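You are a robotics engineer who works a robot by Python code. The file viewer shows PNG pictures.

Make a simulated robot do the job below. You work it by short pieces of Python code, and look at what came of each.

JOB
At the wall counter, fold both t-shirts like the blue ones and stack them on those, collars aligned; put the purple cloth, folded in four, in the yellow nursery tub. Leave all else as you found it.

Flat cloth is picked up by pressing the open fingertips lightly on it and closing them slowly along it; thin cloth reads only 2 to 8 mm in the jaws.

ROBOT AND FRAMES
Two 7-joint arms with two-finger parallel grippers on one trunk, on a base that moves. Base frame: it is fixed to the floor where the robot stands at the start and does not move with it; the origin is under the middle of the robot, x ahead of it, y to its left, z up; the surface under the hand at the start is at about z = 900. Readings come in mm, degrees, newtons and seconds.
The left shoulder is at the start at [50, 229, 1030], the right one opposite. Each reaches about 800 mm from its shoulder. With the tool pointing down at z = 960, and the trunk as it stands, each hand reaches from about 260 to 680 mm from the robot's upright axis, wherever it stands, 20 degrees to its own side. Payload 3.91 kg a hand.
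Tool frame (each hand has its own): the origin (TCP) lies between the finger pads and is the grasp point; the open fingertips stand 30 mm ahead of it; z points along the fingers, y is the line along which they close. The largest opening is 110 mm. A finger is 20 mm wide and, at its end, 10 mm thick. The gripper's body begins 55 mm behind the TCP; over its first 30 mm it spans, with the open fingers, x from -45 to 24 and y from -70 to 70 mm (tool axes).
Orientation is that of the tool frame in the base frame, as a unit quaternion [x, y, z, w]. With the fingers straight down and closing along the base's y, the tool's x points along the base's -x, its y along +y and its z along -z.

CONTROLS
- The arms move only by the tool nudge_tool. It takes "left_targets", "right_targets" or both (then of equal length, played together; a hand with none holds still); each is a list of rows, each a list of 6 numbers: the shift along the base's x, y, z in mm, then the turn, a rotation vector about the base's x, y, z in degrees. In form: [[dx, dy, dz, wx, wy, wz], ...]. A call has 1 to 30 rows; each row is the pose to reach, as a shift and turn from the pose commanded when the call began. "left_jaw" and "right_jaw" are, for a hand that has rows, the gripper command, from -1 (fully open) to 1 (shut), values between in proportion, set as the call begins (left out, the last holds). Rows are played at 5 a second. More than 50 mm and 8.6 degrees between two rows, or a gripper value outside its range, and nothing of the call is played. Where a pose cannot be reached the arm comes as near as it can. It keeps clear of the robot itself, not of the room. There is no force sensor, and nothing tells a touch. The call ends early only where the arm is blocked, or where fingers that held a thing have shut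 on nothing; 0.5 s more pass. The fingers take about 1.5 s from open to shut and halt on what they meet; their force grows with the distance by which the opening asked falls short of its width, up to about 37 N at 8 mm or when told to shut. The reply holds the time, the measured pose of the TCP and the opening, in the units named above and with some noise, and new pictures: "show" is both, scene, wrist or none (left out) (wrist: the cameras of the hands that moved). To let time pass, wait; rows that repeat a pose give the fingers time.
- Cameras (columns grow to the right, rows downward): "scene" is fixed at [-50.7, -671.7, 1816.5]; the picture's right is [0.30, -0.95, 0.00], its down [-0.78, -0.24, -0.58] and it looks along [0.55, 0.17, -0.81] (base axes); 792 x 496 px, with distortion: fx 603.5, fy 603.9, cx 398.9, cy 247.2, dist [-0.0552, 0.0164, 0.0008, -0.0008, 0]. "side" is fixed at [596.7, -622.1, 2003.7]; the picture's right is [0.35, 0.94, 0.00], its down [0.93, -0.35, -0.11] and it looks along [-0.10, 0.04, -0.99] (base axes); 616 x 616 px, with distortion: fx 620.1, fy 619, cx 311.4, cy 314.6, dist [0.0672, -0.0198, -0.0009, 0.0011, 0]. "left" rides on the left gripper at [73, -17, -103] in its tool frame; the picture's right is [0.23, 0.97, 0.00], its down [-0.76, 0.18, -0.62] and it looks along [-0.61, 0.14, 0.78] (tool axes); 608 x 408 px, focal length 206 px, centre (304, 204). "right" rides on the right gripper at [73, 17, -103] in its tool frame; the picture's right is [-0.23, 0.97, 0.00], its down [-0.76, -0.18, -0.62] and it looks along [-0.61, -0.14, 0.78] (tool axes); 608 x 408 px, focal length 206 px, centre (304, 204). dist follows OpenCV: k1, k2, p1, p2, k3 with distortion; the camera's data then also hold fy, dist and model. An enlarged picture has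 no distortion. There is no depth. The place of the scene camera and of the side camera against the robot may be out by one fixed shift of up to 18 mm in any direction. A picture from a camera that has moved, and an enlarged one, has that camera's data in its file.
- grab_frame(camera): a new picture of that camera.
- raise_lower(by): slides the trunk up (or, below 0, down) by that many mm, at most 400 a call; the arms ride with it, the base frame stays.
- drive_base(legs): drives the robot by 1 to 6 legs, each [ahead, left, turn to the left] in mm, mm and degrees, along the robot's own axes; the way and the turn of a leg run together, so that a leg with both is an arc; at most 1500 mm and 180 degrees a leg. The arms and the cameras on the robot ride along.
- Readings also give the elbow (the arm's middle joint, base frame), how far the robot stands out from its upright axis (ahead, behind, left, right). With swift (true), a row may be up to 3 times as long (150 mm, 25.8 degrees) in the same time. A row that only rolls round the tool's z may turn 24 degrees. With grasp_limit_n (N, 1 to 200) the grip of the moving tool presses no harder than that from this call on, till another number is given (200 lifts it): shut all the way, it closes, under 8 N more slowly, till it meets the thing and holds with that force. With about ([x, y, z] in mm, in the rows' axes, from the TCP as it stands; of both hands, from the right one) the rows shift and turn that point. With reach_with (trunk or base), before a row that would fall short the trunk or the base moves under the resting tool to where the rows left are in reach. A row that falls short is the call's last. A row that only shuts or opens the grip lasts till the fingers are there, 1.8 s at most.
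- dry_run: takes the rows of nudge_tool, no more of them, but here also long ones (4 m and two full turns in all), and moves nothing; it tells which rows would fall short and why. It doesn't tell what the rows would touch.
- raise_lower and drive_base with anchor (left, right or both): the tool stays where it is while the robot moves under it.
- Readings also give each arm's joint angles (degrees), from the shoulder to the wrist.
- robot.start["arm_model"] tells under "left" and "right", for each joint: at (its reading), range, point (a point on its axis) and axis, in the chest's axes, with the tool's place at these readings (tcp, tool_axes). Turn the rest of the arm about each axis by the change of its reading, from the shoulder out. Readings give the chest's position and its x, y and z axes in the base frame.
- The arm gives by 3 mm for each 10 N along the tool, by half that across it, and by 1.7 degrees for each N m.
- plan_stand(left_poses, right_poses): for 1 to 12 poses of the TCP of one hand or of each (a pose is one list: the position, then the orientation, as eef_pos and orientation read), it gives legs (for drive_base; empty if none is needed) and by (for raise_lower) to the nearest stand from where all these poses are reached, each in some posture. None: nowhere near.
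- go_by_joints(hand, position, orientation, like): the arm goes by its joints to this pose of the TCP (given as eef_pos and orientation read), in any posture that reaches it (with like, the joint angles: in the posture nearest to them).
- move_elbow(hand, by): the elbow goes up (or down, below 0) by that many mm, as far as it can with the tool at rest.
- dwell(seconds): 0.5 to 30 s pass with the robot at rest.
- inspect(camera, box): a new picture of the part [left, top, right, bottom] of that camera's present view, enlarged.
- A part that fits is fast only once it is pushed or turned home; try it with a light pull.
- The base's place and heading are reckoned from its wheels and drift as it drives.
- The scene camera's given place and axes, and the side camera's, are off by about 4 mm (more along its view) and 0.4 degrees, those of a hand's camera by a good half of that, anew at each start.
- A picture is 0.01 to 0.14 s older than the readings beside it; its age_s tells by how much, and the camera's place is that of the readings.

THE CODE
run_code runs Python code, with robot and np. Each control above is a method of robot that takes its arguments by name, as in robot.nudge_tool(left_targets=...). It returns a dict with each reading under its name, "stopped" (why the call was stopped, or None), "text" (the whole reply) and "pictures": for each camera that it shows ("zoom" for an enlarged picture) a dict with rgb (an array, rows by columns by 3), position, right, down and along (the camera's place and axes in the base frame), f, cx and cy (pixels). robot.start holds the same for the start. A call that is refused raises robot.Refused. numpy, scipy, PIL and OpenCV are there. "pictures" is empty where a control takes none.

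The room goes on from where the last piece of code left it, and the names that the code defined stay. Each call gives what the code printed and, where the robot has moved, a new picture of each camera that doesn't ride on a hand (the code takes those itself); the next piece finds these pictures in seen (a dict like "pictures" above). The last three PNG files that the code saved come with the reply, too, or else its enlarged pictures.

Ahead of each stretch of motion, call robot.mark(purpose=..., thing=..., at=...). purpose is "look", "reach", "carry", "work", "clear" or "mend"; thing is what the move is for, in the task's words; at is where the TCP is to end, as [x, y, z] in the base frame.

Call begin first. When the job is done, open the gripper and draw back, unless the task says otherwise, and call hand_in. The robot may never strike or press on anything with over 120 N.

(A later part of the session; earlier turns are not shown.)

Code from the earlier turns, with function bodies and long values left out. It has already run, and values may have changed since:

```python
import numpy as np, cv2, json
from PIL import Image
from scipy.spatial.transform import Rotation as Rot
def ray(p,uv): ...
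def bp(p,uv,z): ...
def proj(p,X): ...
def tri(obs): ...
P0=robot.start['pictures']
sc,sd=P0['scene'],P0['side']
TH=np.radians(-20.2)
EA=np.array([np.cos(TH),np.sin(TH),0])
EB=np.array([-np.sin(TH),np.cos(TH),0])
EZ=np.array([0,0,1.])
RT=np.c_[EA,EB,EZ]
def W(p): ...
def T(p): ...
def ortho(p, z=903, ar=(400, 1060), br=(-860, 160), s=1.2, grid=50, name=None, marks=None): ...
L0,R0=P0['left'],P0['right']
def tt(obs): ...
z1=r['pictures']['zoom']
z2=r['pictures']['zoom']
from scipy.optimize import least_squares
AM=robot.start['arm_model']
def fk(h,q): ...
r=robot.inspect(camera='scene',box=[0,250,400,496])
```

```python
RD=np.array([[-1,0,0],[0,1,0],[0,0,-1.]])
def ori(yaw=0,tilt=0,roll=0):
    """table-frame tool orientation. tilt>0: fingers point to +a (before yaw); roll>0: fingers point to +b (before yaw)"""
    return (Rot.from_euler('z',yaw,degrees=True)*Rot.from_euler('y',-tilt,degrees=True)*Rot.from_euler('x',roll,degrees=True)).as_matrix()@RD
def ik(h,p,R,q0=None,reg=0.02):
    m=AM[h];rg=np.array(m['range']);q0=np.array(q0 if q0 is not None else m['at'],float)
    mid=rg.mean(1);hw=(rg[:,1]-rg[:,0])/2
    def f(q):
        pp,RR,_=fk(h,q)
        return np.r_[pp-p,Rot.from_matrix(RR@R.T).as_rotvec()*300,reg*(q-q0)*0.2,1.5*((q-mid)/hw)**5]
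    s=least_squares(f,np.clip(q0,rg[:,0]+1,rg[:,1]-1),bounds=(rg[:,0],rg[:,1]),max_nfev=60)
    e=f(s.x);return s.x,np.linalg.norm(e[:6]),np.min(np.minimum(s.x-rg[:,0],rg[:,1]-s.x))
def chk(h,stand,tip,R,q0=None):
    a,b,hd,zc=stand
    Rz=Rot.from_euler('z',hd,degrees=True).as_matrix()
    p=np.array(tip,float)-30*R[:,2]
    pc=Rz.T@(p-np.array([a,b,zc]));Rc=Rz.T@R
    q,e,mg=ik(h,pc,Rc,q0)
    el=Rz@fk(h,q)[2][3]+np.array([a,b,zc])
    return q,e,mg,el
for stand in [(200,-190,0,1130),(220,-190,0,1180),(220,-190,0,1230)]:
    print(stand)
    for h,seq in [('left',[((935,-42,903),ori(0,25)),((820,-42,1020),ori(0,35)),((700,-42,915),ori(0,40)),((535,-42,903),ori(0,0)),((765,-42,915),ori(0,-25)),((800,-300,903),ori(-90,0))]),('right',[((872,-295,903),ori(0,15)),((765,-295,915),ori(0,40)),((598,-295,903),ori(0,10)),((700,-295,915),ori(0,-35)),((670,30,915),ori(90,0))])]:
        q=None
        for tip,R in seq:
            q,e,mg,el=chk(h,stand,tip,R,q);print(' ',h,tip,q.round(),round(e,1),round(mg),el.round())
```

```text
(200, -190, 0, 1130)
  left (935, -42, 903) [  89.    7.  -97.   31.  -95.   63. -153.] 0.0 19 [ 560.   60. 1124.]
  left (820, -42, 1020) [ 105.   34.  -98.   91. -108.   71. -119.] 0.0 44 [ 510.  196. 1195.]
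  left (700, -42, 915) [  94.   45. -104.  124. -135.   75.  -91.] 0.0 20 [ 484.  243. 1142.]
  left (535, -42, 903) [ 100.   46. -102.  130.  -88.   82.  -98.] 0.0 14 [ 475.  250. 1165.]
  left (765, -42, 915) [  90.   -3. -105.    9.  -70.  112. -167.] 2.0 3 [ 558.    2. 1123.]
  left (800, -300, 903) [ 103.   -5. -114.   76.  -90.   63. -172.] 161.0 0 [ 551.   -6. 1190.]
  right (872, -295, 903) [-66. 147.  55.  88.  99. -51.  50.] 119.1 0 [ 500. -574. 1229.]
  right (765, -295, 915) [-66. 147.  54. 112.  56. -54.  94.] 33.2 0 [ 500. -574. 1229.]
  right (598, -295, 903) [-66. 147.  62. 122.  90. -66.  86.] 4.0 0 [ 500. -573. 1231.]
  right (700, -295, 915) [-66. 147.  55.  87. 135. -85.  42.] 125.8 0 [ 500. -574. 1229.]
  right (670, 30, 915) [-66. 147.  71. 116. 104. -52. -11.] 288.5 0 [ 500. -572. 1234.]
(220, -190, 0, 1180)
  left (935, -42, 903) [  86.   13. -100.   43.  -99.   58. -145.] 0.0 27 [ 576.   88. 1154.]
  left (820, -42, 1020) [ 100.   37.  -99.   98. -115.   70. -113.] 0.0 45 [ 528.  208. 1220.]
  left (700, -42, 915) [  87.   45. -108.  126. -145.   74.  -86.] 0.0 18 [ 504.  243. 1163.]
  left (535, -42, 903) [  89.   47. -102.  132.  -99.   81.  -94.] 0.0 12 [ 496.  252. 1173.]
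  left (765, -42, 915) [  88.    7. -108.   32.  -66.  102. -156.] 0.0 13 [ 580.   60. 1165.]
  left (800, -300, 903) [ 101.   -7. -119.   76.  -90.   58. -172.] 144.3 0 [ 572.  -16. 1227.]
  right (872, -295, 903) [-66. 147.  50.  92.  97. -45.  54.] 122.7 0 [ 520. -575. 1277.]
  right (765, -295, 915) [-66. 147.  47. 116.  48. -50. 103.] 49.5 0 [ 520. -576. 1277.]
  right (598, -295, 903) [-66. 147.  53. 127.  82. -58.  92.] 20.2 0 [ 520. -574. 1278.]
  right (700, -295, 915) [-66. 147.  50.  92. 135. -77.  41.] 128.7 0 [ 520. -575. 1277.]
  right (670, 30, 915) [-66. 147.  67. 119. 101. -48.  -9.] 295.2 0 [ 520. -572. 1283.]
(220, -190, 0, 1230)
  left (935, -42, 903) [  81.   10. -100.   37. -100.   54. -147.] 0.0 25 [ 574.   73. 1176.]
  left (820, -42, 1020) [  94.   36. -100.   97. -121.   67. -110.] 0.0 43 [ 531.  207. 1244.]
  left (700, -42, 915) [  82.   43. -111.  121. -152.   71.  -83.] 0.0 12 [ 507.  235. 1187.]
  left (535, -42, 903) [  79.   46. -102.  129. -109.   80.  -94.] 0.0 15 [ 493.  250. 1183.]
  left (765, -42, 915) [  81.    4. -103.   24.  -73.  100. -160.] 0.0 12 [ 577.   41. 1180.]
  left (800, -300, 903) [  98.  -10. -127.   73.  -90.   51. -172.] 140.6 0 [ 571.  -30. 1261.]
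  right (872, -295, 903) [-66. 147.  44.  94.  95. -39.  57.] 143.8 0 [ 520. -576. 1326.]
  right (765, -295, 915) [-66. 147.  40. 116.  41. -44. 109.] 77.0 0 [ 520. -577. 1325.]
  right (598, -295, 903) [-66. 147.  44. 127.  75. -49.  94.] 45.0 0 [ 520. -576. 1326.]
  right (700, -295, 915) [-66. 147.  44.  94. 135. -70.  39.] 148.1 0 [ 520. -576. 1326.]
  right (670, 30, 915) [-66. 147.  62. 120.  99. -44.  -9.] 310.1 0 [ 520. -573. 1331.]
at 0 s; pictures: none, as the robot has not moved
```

```python
rng=np.random.default_rng(0)
def allsol(h,stand,tip,R,n=24):
    out=[];rg=np.array(AM[h]['range'])
    for i in range(n):
        q,e,mg,el=chk(h,stand,tip,R,rng.uniform(rg[:,0],rg[:,1]))
        if e<1 and not any(np.abs(q-o[0]).max()<25 for o in out): out.append((q,mg,el))
    return sorted(out,key=lambda o:-o[1])
stand=(220,-190,0,1200)
for h,tip,R in [('right',(872,-295,903),ori(0,15)),('right',(598,-295,903),ori(0,10)),('left',(935,-42,903),ori(0,25)),('left',(535,-42,903),ori(0,0))]:
    print(h,tip)
    for q,mg,el in allsol(h,stand,tip,R): print('   ',q.round(),round(mg),el.round())
import inspect as _i
print([m for m in dir(robot) if not m.startswith('_')])
r=robot.dry_run(right_targets=[[150,100,0,0,0,0],[250,100,-100,0,0,0]]);print(r['text'])
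```

```text
right (872, -295, 903)
    [ 85.  13. -99.  52.  82. -68.  43.] 36 [ 575. -468. 1171.]
    [  83.   13.  -95.   52. -102.   70. -138.] 34 [ 574. -469. 1162.]
    [ 67.   9. -57.  52.  46. -85.  34.] 30 [ 559. -450. 1090.]
right (598, -295, 903)
    [  90.   36. -106.  123. -110.   76.  -89.] 21 [ 532. -585. 1193.]
    [ 82.  37. -98. 123.  68. -82.  89.] 21 [ 526. -591. 1162.]
left (935, -42, 903)
    [  85.   11. -104.   41.   84.  -55.   35.] 34 [ 576.   82. 1169.]
    [ 69.   9. -56.  41.  43. -70.  27.] 32 [ 563.   70. 1101.]
    [  85.   12. -103.   41.  -97.   55. -145.] 27 [ 576.   82. 1168.]
    [ 94. -23. 133.  41.  59.  43. 168.] 0 [ 561.  -69. 1207.]
    [ 66. -22.  44.  41. 135.  69. 172.] 0 [ 542.  -66. 1094.]
    [  94.  -23.  133.   41. -121.  -43.  -12.] 0 [ 561.  -69. 1206.]
left (535, -42, 903)
    [ 80.  47. -96. 131.  75. -84.  85.] 13 [ 491.  253. 1157.]
    [  89.   46. -106.  131. -102.   78.  -93.] 13 [ 499.  249. 1189.]
    [-65. 146.  45. 131.  87. -54.  90.] 1 [ 516.  201. 1299.]
    [-65. 146.  46. 131. -94.  55. -90.] 1 [ 516.  202. 1298.]
['Refused', 'start']
right hand would fall short: row 2 (row 2: joint 1, 2 at its end (1 is at the shoulder); short by 72.0 mm and 0.0 degrees; the last pose is in reach with the trunk moved by 50.0 mm; with reach_with the robot looks for a place from which the rows are in reach)
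at 0 s; pictures: scene, side
```

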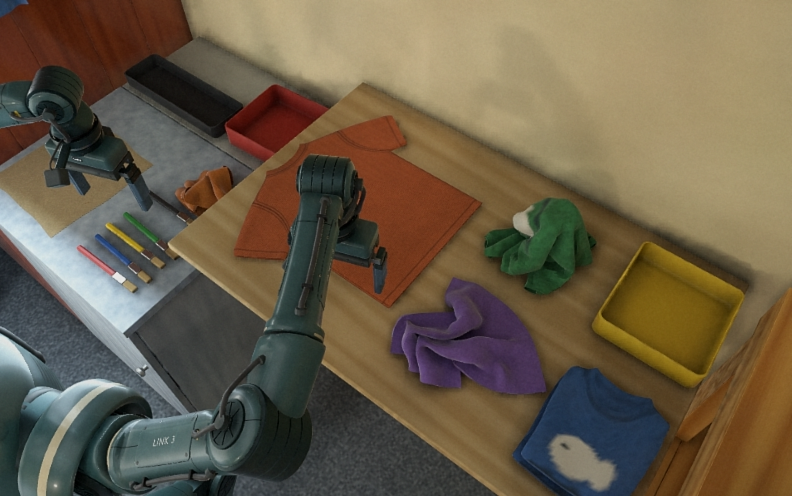

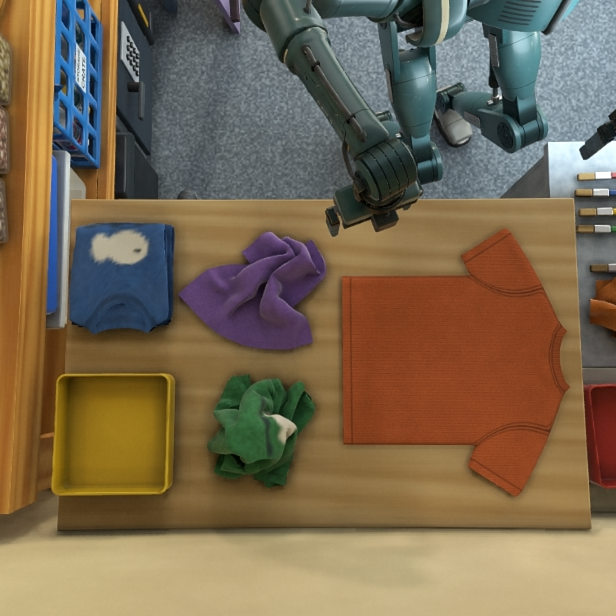

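```python
S={'r':robot.start}
def upd(r):
    S['r']=r
    if r.get('stopped'): print('STOPPED:',r['stopped'])
    return r
def pose(h,r=None):
    r=r or S['r']
    return T(r[h+'_eef_pos']), RT.T@Rot.from_quat(r[h+'_orientation']).as_matrix()
def tip(h,r=None):
    p,R=pose(h,r);return p+30*R[:,2]
def status():
    r=S['r']
    for h in('left','right'):
        p,R=pose(h);print(h,'tip',tip(h).round(1),'dir',R[:,2].round(2),'y',R[:,1].round(2),'w',r[h+'_gripper_width'],'q',np.round(r[h+'_joint angles']),'el',T(r[h+'_elbow']).round())
    x,y,hd=r['robot x, y, heading'];print('t',r['t'],'stand',T([x,y,0]).round(1)[:2],round(hd+20.2,1),'chest z',r['chest position'][2],'out',r['stands out'])
def leg_to(a,b,hd):
    x,y,h0=S['r']['robot x, y, heading'];g=W([a,b,0]);th=np.radians(hd-20.2-h0)
    d=Rot.from_euler('z',-np.radians(h0)-th/2).apply(g-np.array([x,y,0]))/np.sinc(th/2/np.pi)
    return [float(d[0]),float(d[1]),float(np.degrees(th))]
robot.mark(purpose='reach',thing='orange t-shirt',at=W([935,-42,935]).round().tolist())
upd(robot.raise_lower(by=160))
lg=leg_to(215,-190,0);print(lg)
r=upd(robot.drive_base(legs=[lg]));print(r['text']);status()
```

```text
[175.3756955822945, -228.02311618216433, -20.1]
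STOPPED: stopped in leg 1: the robot was blocked; the commanded pose is now the measured one
t: 7.6
left_eef_pos: [433.0, -83.9, 1255.5]
left_orientation: [0.021, 1.0, 0.0, -0.004]
left_gripper_width: 110.0
left_joint angles: [130.9, 3.7, -99.1, 71.2, -49.0, 98.1, -113.0]
left_elbow: [315.8, 188.0, 1391.0]
right_eef_pos: [389.0, -492.1, 1243.8]
right_orientation: [0.024, 1.0, -0.001, 0.001]
right_gripper_width: 110.0
right_joint angles: [-7.5, 126.4, 18.6, 87.4, 125.9, -99.0, 9.3]
right_elbow: [94.2, -508.1, 1374.9]
trunk travel left (down, up): [-410.0, 93.0]
robot x, y, heading: [21.0, -28.8, -2.3]
stands out: [460.0, 300.0, 300.0, 540.0]
chest position: [20.6, -30.3, 1190.4]
chest axes: [[0.9992, -0.0411, -0.0001], [0.0411, 0.9992, 0.0006], [0.0001, -0.0006, 1.0]]
stopped in leg 1: the robot was blocked; the commanded pose is now the measured one
left tip [ 435.1   70.7 1225.5] dir [-0.01 -0.   -1.  ] y [-0.31  0.95 -0.  ] w 110.0 q [ 131.    4.  -99.   71.  -49.   98. -113.] el [ 231.  285. 1391.]
right tip [ 535.1 -327.5 1213.8] dir [ 0. -0. -1.] y [-0.3   0.95 -0.  ] w 110.0 q [ -8. 126.  19.  87. 126. -99.   9.] el [ 264. -444. 1375.]
t 7.6 stand [ 29.7 -19.8] 17.9 chest z 1190.4 out [460.0, 300.0, 300.0, 540.0]
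at 8 s; pictures: scene, side
```

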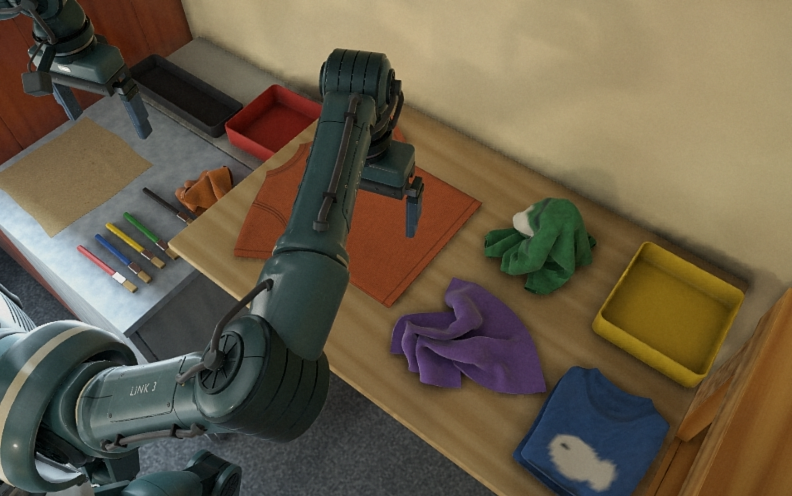

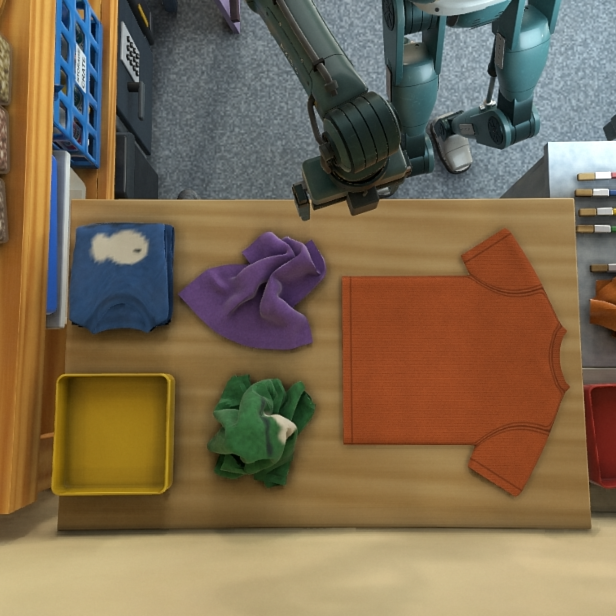

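```python
r=robot.inspect(camera='side',box=[360,0,616,256]); Image.fromarray(r['pictures']['zoom']['rgb']).resize((1000,1000)).save('a.png')
r=robot.grab_frame(camera='right');Image.fromarray(r['pictures']['right']['rgb']).resize((1216,816)).save('b.png');Rr=r['pictures']['right']
r=robot.grab_frame(camera='left');Image.fromarray(r['pictures']['left']['rgb']).resize((1216,816)).save('c.png');Ll=r['pictures']['left']
```

```text
at 8 s; pictures: a.png, b.png, c.png
```

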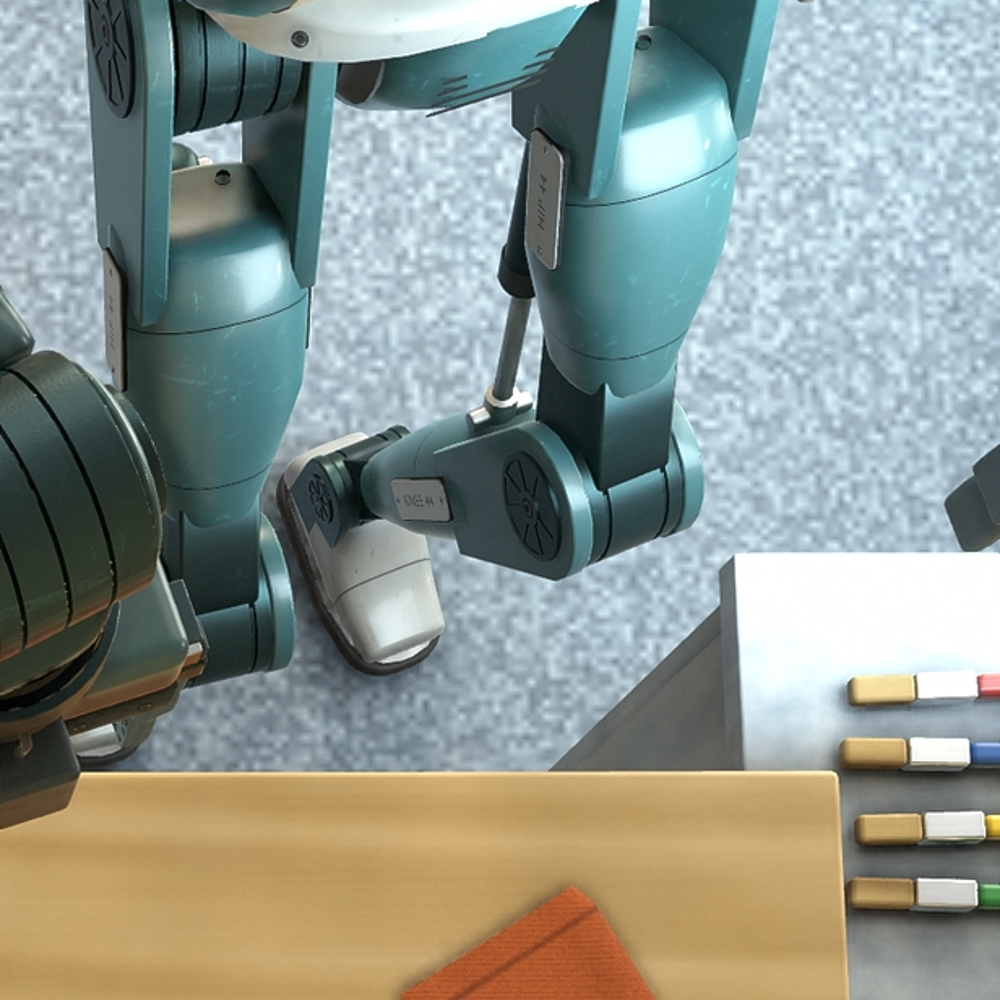

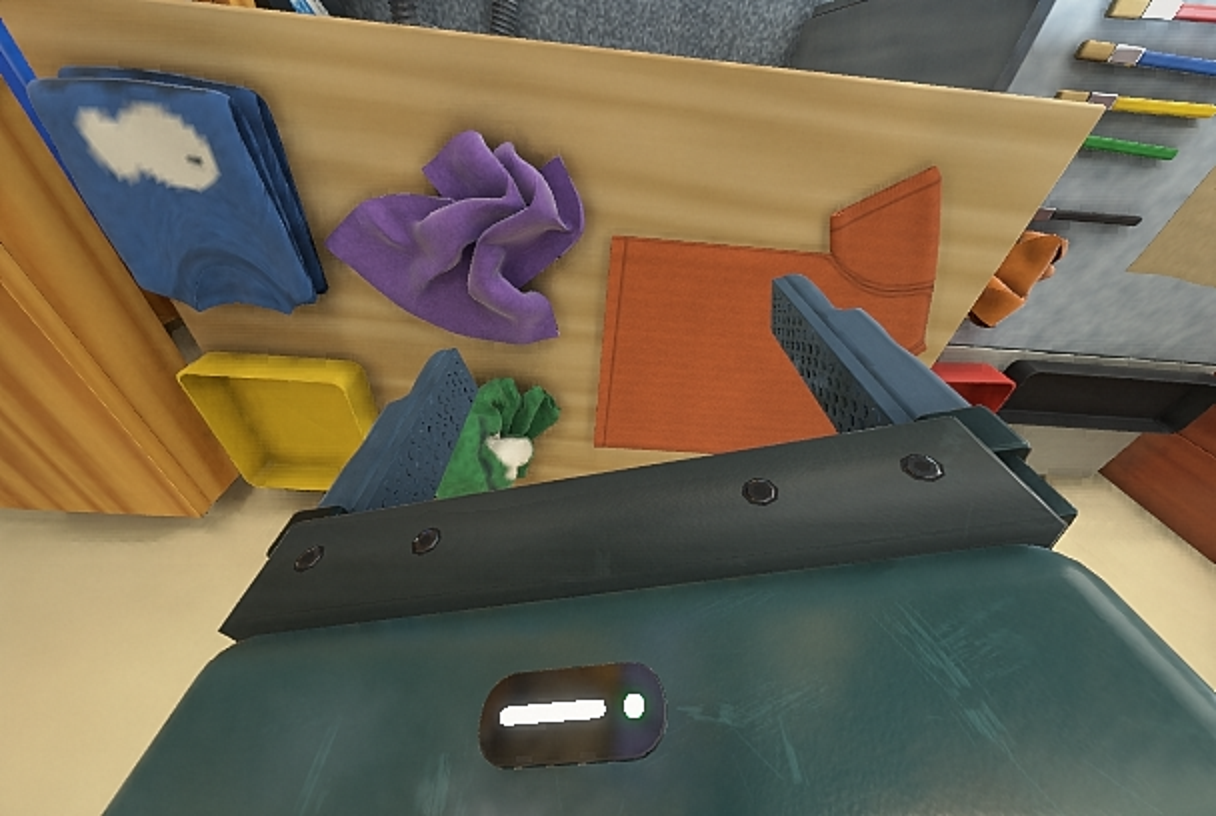

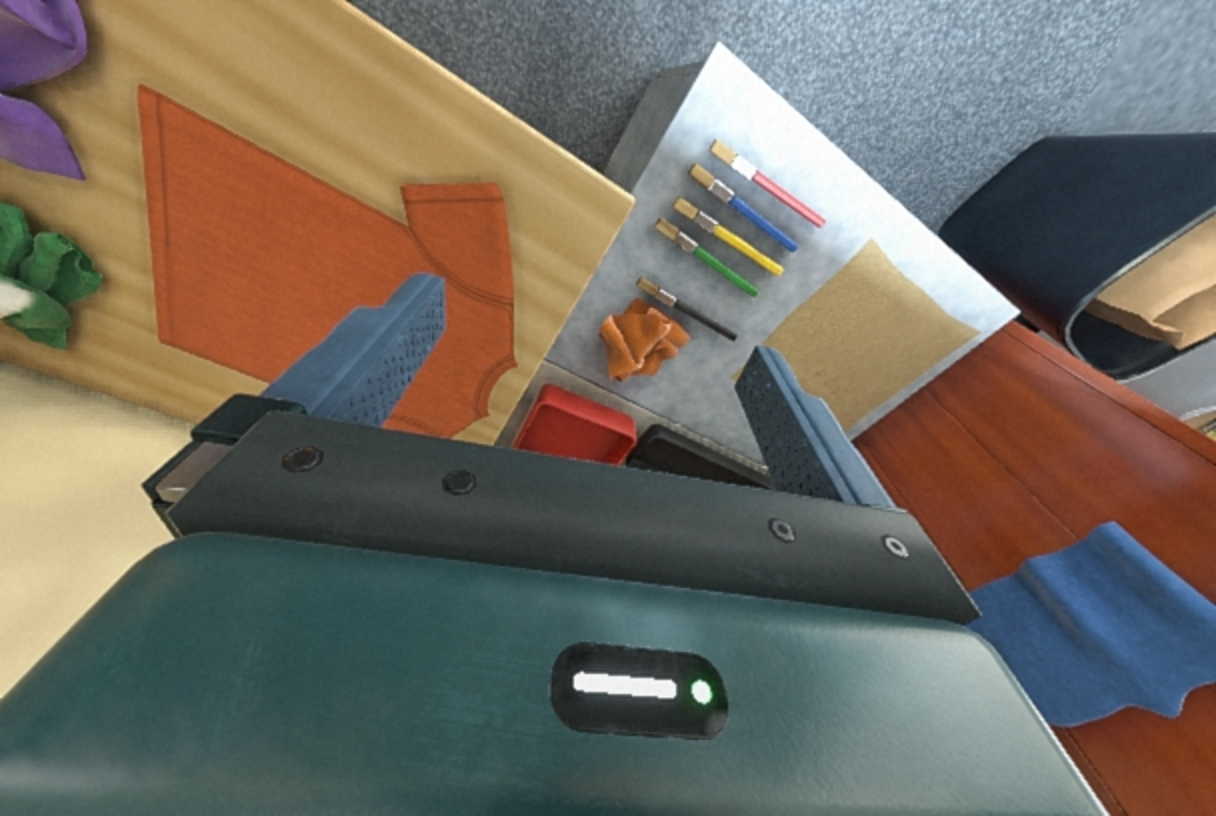

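```python
def legs_to(lst):
    x,y,h0=S['r']['robot x, y, heading'];out=[]
    for a,b,hd in lst:
        g=W([a,b,0]);th=np.radians(hd-20.2-h0)
        d=Rot.from_euler('z',-np.radians(h0)-th/2).apply(g-np.array([x,y,0]))/np.sinc(th/2/np.pi)
        out.append([float(d[0]),float(d[1]),float(np.degrees(th))]);x,y,h0=g[0],g[1],hd-20.2
    return out
robot.mark(purpose='mend',thing='orange t-shirt',at=W([700,-42,1200]).round().tolist())
lg=legs_to([(25,-205,0),(210,-205,0)]);print(lg)
r=upd(robot.drive_base(legs=lg));status()
```

```text
[[-33.54810564260715, -182.98686910628211, -17.9], [185.00000000000003, -1.9532487009492237e-14, 0.0]]
left tip [ 627.8 -236.7 1225.4] dir [-0.01  0.   -1.  ] y [-0.01  1.    0.  ] w 110.0 q [ 131.    4.  -99.   71.  -49.   98. -113.] el [ 497.   27. 1391.]
right tip [ 606.3 -646.4 1214. ] dir [ 0. -0. -1.] y [-0.  1. -0.] w 110.0 q [ -7. 126.  19.  87. 126. -99.   9.] el [ 313. -679. 1375.]
t 11.4 stand [ 211.9 -207.3] 0.6 chest z 1190.4 out [460.0, 300.0, 300.0, 540.0]
at 11 s; pictures: scene, side
```

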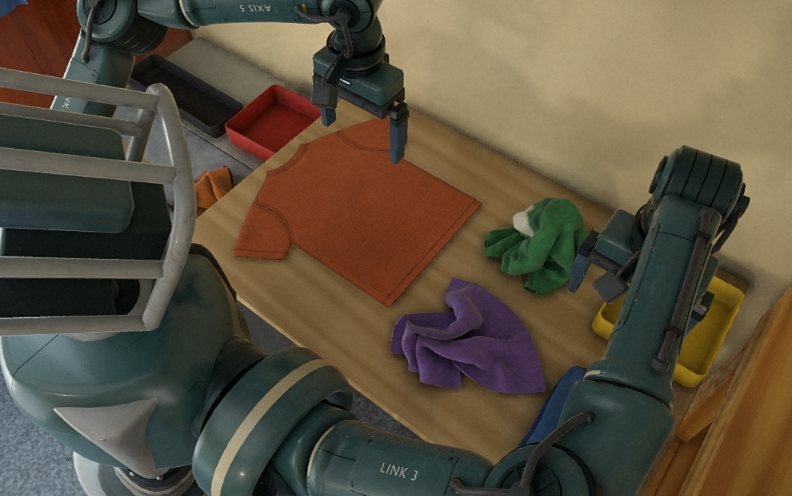

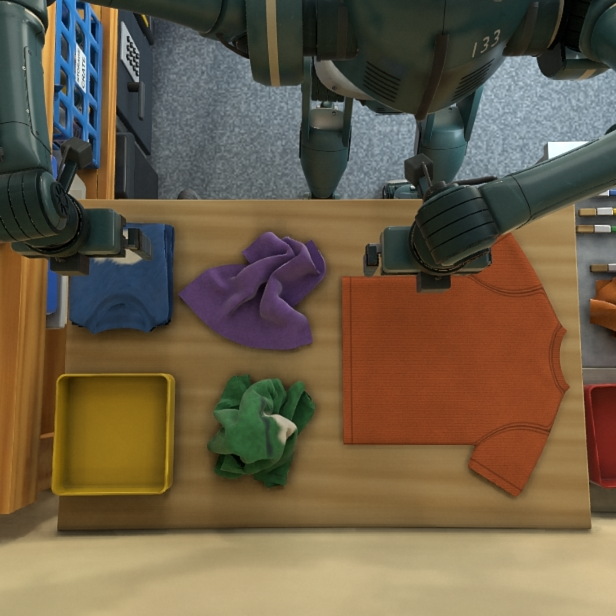

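```python
def cam(c): return robot.grab_frame(camera=c)['pictures'][c]
Rr2=cam('right');Ll2=cam('left')
Image.fromarray(Rr2['rgb']).resize((1216,816)).save('c.png')
ortho(Ll2,z=904,name='a.png');ortho(Rr2,z=904,name='b.png')
```

```text
at 11 s; pictures: c.png, a.png, b.png
```

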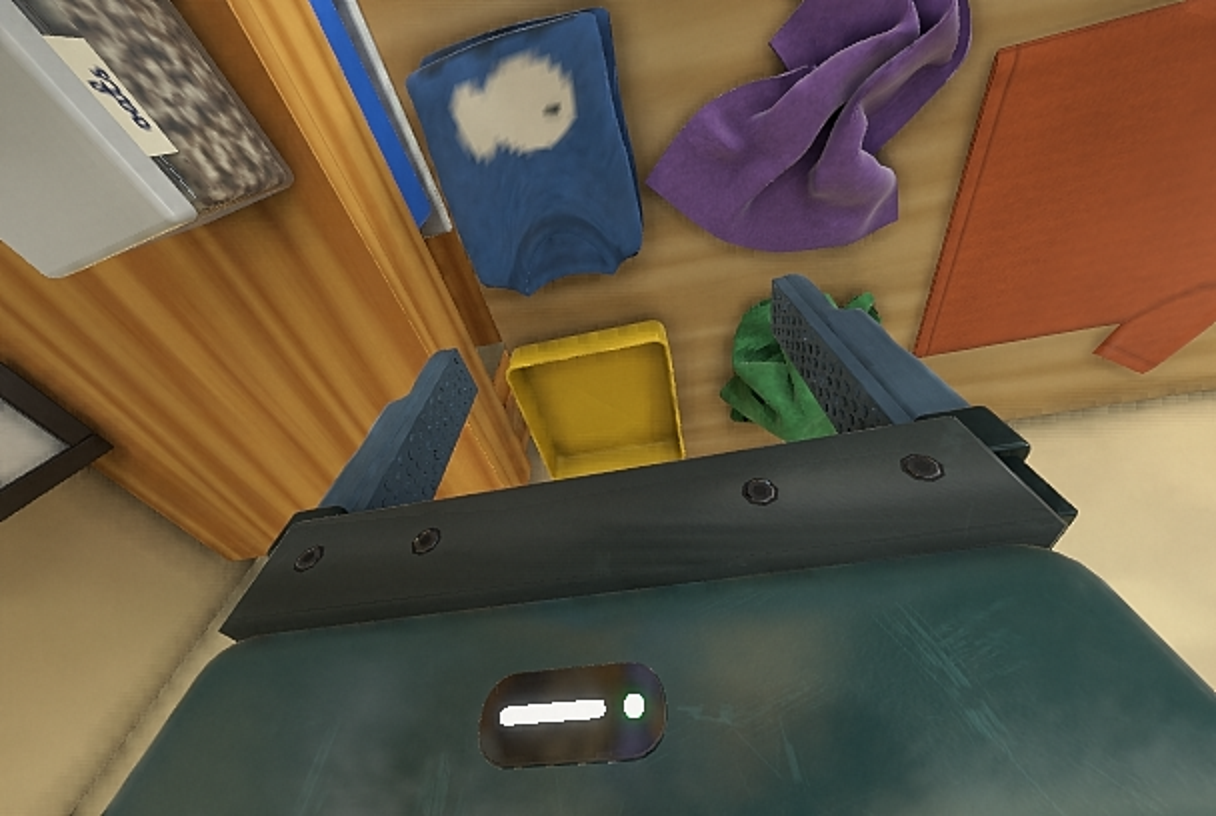

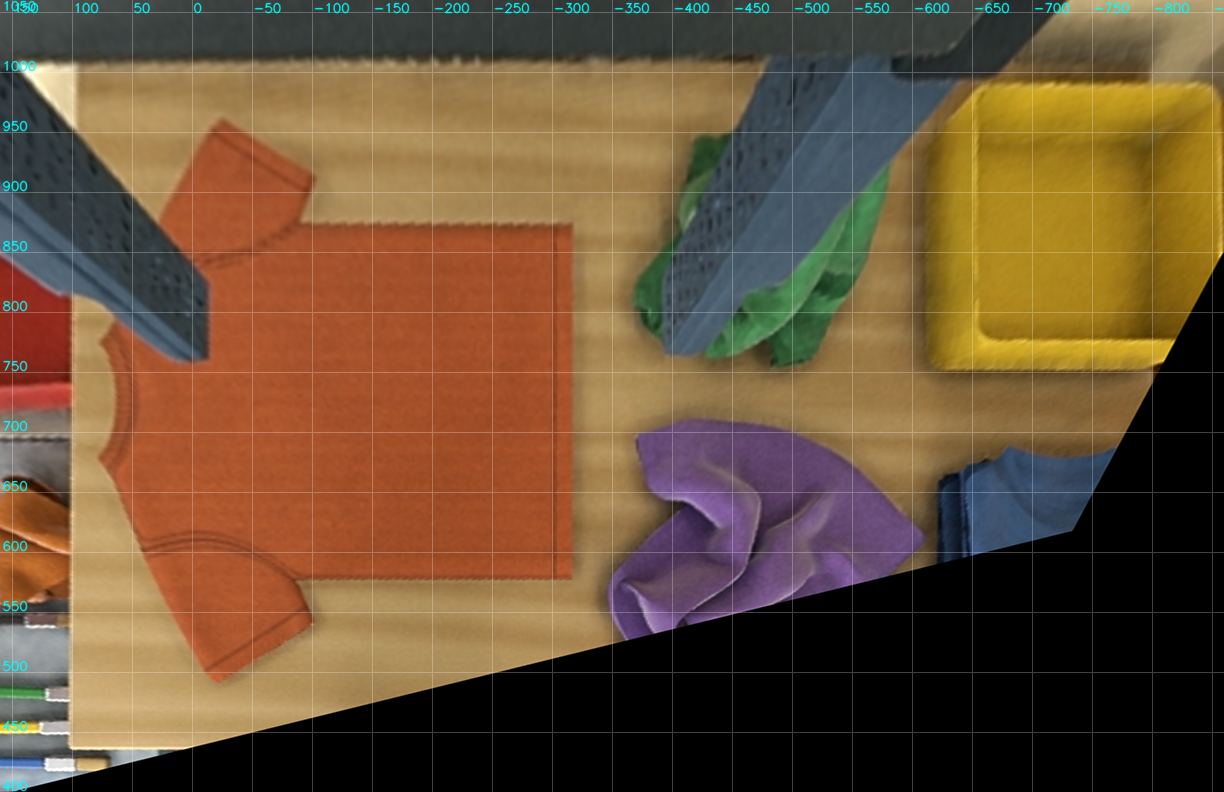

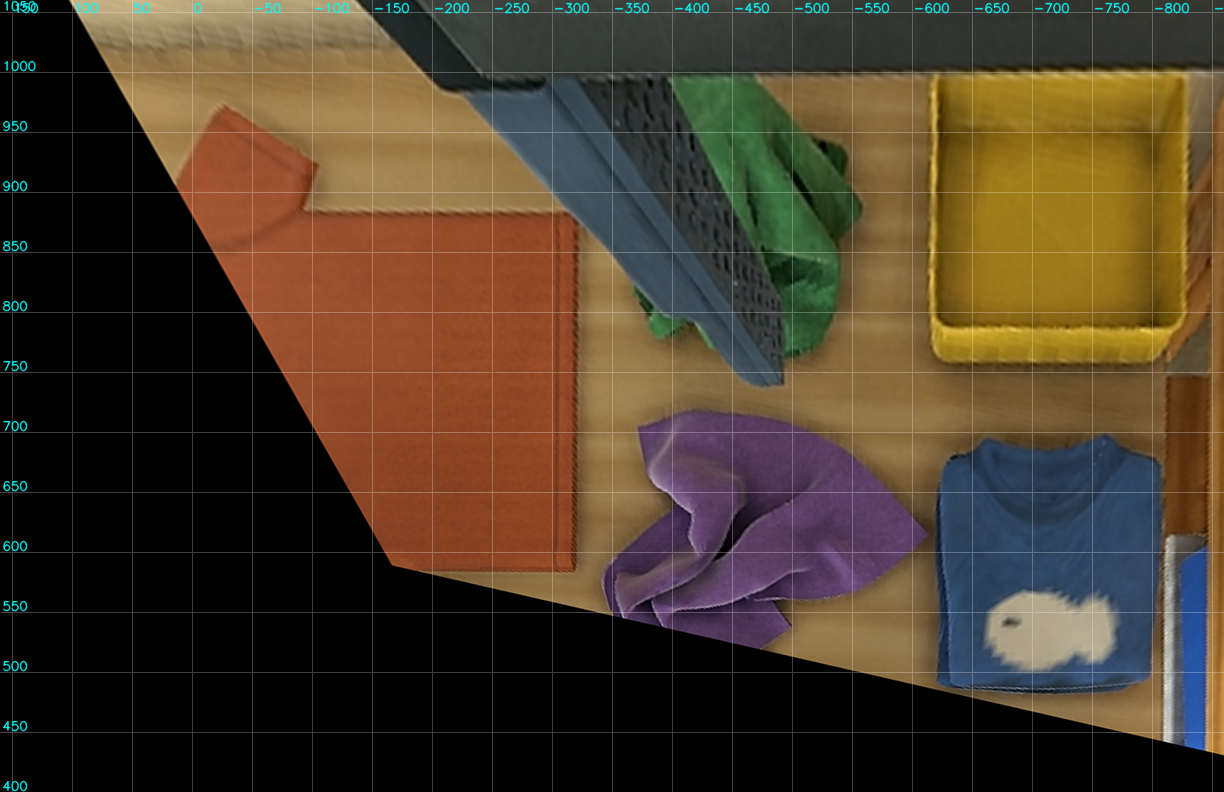

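```python
from scipy.spatial.transform import Slerp
from scipy.interpolate import PchipInterpolator
CMD={h:pose(h) for h in('left','right')}
def cur_stand():
    x,y,hd=S['r']['robot x, y, heading'];c=T(S['r']['chest position']);return (c[0],c[1],hd+20.2,c[2])
def jaw(w): return float(np.clip(1-w/55,-1,1))
def ctip(h): p,R=CMD[h];return p+30*R[:,2]
def path(h,wps,ns):
    """wps: list of (tip,R or None); ns rows for each segment. smooth through them"""
    p,R=CMD[h];P=[p+30*R[:,2]];Rs=[R]
    for t,r_ in wps:
        P.append(np.array(t,float));Rs.append(Rs[-1] if r_ is None else r_)
    ts=np.r_[0,np.cumsum(ns)];tq=np.arange(1,ts[-1]+1)
    Pq=PchipInterpolator(ts,np.array(P))(tq);Rq=Slerp(ts,Rot.from_matrix(np.array(Rs)))(tq).as_matrix()
    return [(a-30*b[:,2],b) for a,b in zip(Pq,Rq)]
def rows(h,pl):
    p0,R0_=CMD[h]
    return [[float(v) for v in np.r_[W(p-p0),RT@Rot.from_matrix(R@R0_.T).as_rotvec(degrees=True)]] for p,R in pl]
def play(L=None,R=None,lw=None,rw=None,dry=False,**kw):
    a={}
    if L is not None:a['left_targets']=rows('left',L)
    if R is not None:a['right_targets']=rows('right',R)
    if dry:
        print('dry:',robot.dry_run(**a)['text']);return
    if lw is not None:a['left_jaw']=jaw(lw)
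    if rw is not None:a['right_jaw']=jaw(rw)
    r=upd(robot.nudge_tool(**a,**kw))
    short='short' in r['text']
    for h,pl in(('left',L),('right',R)):
        if pl is not None:
            CMD[h]=pl[-1]
            err=pose(h)[0]-CMD[h][0]
            print(h,'tip',tip(h).round(1),'err',err.round(1),'w',r[h+'_gripper_width'],'q',np.round(r[h+'_joint angles']).astype(int).tolist())
            if r.get('stopped') or short: CMD[h]=pose(h)
    if short or r.get('stopped'): print(r['text'].split('\n')[-1],'|',[l for l in r['text'].split('\n') if 'short' in l])
    return r
def mv(L=None,R=None,ns=None,**kw):
    return play(path('left',L,ns) if L is not None else None,path('right',R,ns) if R is not None else None,**kw)
def gbj(h,t,R,like=None):
    p=np.array(t,float)-30*R[:,2]
    a=dict(hand=h,position=W(p).tolist(),orientation=Rot.from_matrix(RT@R).as_quat().tolist())
    if like is not None:a['like']=[float(v) for v in like]
    r=upd(robot.go_by_joints(**a));CMD[h]=(p,R)
    print(h,'tip',tip(h).round(1),'err',(pose(h)[0]-p).round(1),'q',np.round(r[h+'_joint angles']))
    if r.get('stopped'):CMD[h]=pose(h)
    return r
def mark(purpose,thing,t): robot.mark(purpose=purpose,thing=thing,at=W(np.array(t,float)+[0,0,30]).round().tolist())
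st=cur_stand();print(st)
def jpath(h,q1):
    q0=np.array(S['r'][h+'_joint angles']);st=cur_stand();Rz=Rot.from_euler('z',st[2],degrees=True).as_matrix();o=np.array([st[0],st[1],st[3]])
    for s in np.linspace(0,1,7):
        p,R,pts=fk(h,q0+s*(q1-q0));print('  ',(Rz@p+o).round(),(Rz@R[:,2]).round(2),'el',(Rz@pts[3]+o).round())
qL,e,mg,el=chk('left',st,(925,-42,965),ori(0,28),[85,11,-104,41,84,-55,35]);print(qL.round(),e);jpath('left',qL)
qR,e,mg,el=chk('right',st,(866,-292,975),ori(0,15),[85,13,-99,52,82,-68,43]);print(qR.round(),e);jpath('right',qR)
```

```text
(np.float64(213.2752685736441), np.float64(-205.49586325481098), 0.5999999999999979, np.float64(1190.4))
[ 86.  18. -88.  52.  70. -65.  37.] 0.00021670633437717533
   [ 628. -238. 1255.] [-0.01  0.   -1.  ] el [ 498.   27. 1391.]
   [ 640. -329. 1273.] [-0.18 -0.62 -0.76] el [ 521.   40. 1359.]
   [ 708. -366. 1334.] [-0.05 -0.97 -0.25] el [ 540.   53. 1324.]
   [ 829. -324. 1359.] [ 0.39 -0.92  0.12] el [ 553.   67. 1286.]
   [ 943. -224. 1291.] [ 0.82 -0.57  0.04] el [ 561.   80. 1247.]
   [ 978. -116. 1145.] [ 0.89 -0.19 -0.42] el [ 563.   93. 1208.]
   [911. -42. 991.] [ 0.47 -0.   -0.88] el [ 560.  105. 1169.]
[ 91.  12. -93.  54.  82. -77.  43.] 0.000771972842893833
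   [ 605. -648. 1245.] [ 0. -0. -1.] el [ 311. -679. 1375.]
   [ 586. -748. 1165.] [ 0.13  0.2  -0.97] el [ 274. -730. 1285.]
   [ 609. -755. 1044.] [ 0.16  0.39 -0.91] el [ 292. -743. 1185.]
   [ 676. -673.  947.] [ 0.1   0.5  -0.86] el [ 361. -719. 1111.]
   [ 753. -539.  912.] [ 0.01  0.48 -0.88] el [ 453. -660. 1089.]
   [ 814. -403.  934.] [ 0.02  0.29 -0.96] el [ 533. -576. 1123.]
   [ 858. -292. 1004.] [ 0.26  0.   -0.97] el [ 573. -478. 1195.]
at 11 s; pictures: none, as the robot has not moved
```

```python
r=robot.inspect(camera='side',box=[0,0,300,300]);zs=r['pictures']['zoom']
# shelf board corner and oats box
print('board far corner',tt([(Rr,(104,258)),(sd,(11,513))]),tt([(Rr2,(264,241)),(sd,(38,502))]))
print('oats base corner',tt([(Rr2,(146,92)),(sd,(7,241))]))
for z in (1050,1100,1150,1200): print('oats top',z,T(bp(Rr2,(98,108),z)).round(),T(bp(Rr2,(26,138),z)).round())
for z in (950,980,1000,1020,1050): print('board edge',z,T(bp(Rr2,(140,20),z)).round(),T(bp(sd,(52,100),z)).round(),T(bp(Rr2,(118,5),z)).round(),T(bp(sd,(30,100),z)).round())
q0=np.array(S['r']['right_joint angles']);Rz=Rot.from_euler('z',st[2],degrees=True).as_matrix();o=np.array([st[0],st[1],st[3]])
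res=[]
for a in (560,620,700,780):
  for b in (-330,-420,-500):
    for z in (1100,1180):
      for seed in ([91,12,-93,54,82,-77,43],[120,40,-90,100,70,-90,70]):
        q,e,mg,el=chk('right',st,(a,b,z),ori(0,10),seed)
        if e>1 or q[1]>88: continue
        zs_=[];bs=[]
        for s in np.linspace(0,1,12):
            p,R,pts=fk('right',q0+s*(q-q0));zs_.append((Rz@p+o)[2]);bs.append(min((Rz@p+o)[1],(Rz@pts[5]+o)[1]))
        res.append((round(min(zs_)),round(min(bs)),a,b,z,q.round(),round(mg)))
for x in sorted(res,key=lambda x:-(x[0]+x[1]))[:10]:print(x)
```

```text
board far corner (array([ 973.6, -847.4,  995.3]), [2.3, 2.3]) (array([ 970.8, -844.3,  927.8]), [9.7, 9.7])
oats base corner (array([ 541.4, -876.7,  994.7]), [2.3, 2.3])
oats top 1050 [ 541. -916. 1050.] [  552. -1054.  1050.]
oats top 1100 [ 540. -868. 1100.] [ 549. -983. 1100.]
oats top 1150 [ 538. -819. 1150.] [ 545. -911. 1150.]
oats top 1200 [ 537. -771. 1200.] [ 542. -839. 1200.]
board edge 950 [ 459. -855.  950.] [ 282. -829.  950.] [ 438. -874.  950.] [ 283. -867.  950.]
board edge 980 [ 464. -838.  980.] [ 296. -816.  980.] [ 445. -856.  980.] [ 297. -853.  980.]
board edge 1000 [ 468. -827. 1000.] [ 306. -808. 1000.] [ 450. -843. 1000.] [ 306. -843. 1000.]
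board edge 1020 [ 472. -815. 1020.] [ 315. -799. 1020.] [ 455. -831. 1020.] [ 315. -834. 1020.]
board edge 1050 [ 477. -798. 1050.] [ 329. -786. 1050.] [ 462. -812. 1050.] [ 329. -820. 1050.]
(1157, -735, 560, -420, 1180, array([ 139.,   57., -101.,  122.,  119.,  -97.,   66.]), 18)
(1157, -735, 560, -420, 1180, array([ 139.,   57., -101.,  122.,  119.,  -97.,   65.]), 18)
(1157, -739, 560, -500, 1180, array([ 141.,   70., -104.,  121.,  115., -104.,   53.]), 11)
(1157, -739, 560, -500, 1180, array([ 142.,   70., -104.,  121.,  115., -104.,   53.]), 11)
(1152, -738, 560, -330, 1180, array([135.,  41., -97., 119., 121., -92.,  78.]), 23)
(1152, -738, 560, -330, 1180, array([135.,  41., -97., 119., 121., -92.,  78.]), 23)
(1114, -722, 560, -500, 1100, array([ 127.,   77., -101.,  130.,  104.,  -97.,   54.]), 14)
(1113, -722, 560, -420, 1100, array([ 127.,   61., -102.,  132.,  107.,  -91.,   70.]), 12)
(1113, -722, 560, -420, 1100, array([ 127.,   61., -102.,  132.,  107.,  -91.,   70.]), 12)
(1114, -723, 560, -500, 1100, array([ 127.,   77., -102.,  130.,  104.,  -97.,   54.]), 14)
at 11 s; pictures: 026_zoom.png
```

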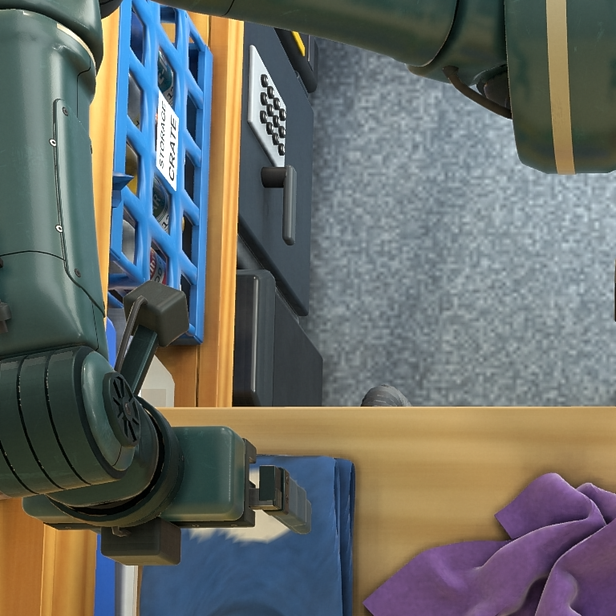

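```python
mark('reach','orange t-shirt',(872,-292,903))
q,e,mg,el=chk('right',st,(620,-420,1130),ori(0,10),[127,58,-102,128,105,-91,70]);print(q.round(),e,mg)
gbj('right',(620,-420,1130),ori(0,10),like=q)
CMD['left']=pose('left')
Lw=[((800,-110,1100),ori(0,18)),((932,-41,945),ori(0,28))]
Rw=[((770,-340,1060),ori(0,13)),((872,-291,945),ori(0,15))]
mv(Lw,Rw,[7,7],dry=True)
```

```text
[ 128.   55. -104.  117.  108.  -91.   61.] 0.002353353738634041 24.164806779875462
right tip [ 620.6 -419.7 1130. ] err [0.6 0.4 0.1] q [ 125.   55. -101.  117.  107.  -93.   62.]
dry: every row is in reach
at 16 s; pictures: scene, side
```

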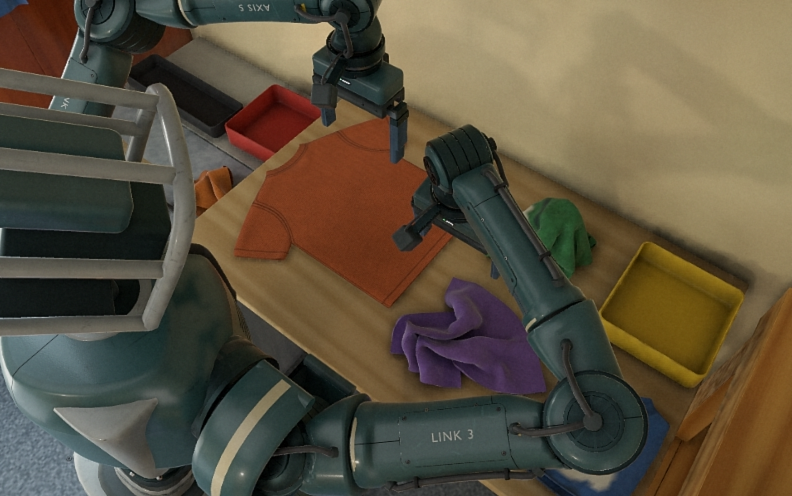

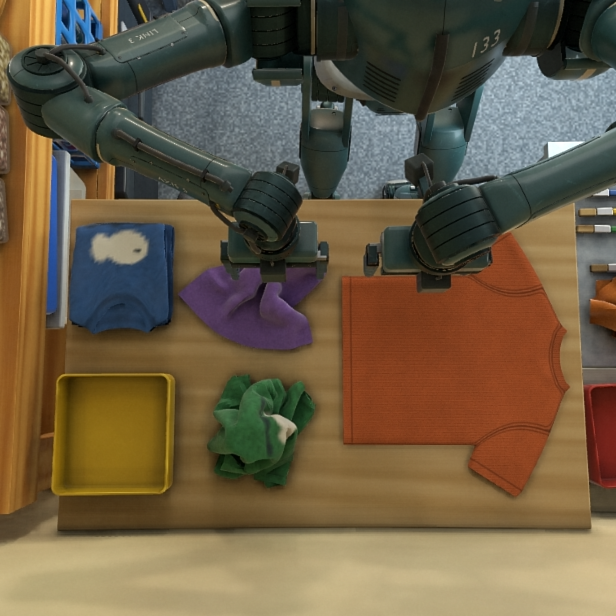

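```python
Rr3=cam('right')
r=mv(Lw,Rw,[7,7],lw=36,rw=36,show='wrist')
Ll4,Rr4=r['pictures']['left'],r['pictures']['right']
def two(a,b,name,s=1.5):
    im=np.hstack([a,b]);Image.fromarray(im).resize((int(im.shape[1]*s),int(im.shape[0]*s)),Image.LANCZOS).save(name)
two(Ll4['rgb'],Rr4['rgb'],'c.png')
ortho(Ll4,z=904,ar=(800,1020),br=(-160,100),s=3,grid=20,name='a.png');ortho(Rr4,z=904,ar=(760,980),br=(-400,-140),s=3,grid=20,name='b.png')
```

```text
left tip [931.4 -41.6 944.6] err [-0.6 -0.7 -0.4] w 36.4 q [95, 14, -117, 48, -85, 52, -143]
right tip [ 871.7 -290.8  944.4] err [-0.   0.1 -0.6] w 35.6 q [93, 10, -105, 50, 92, -70, 42]
at 19 s; pictures: scene, side, c.png, a.png, b.png
```

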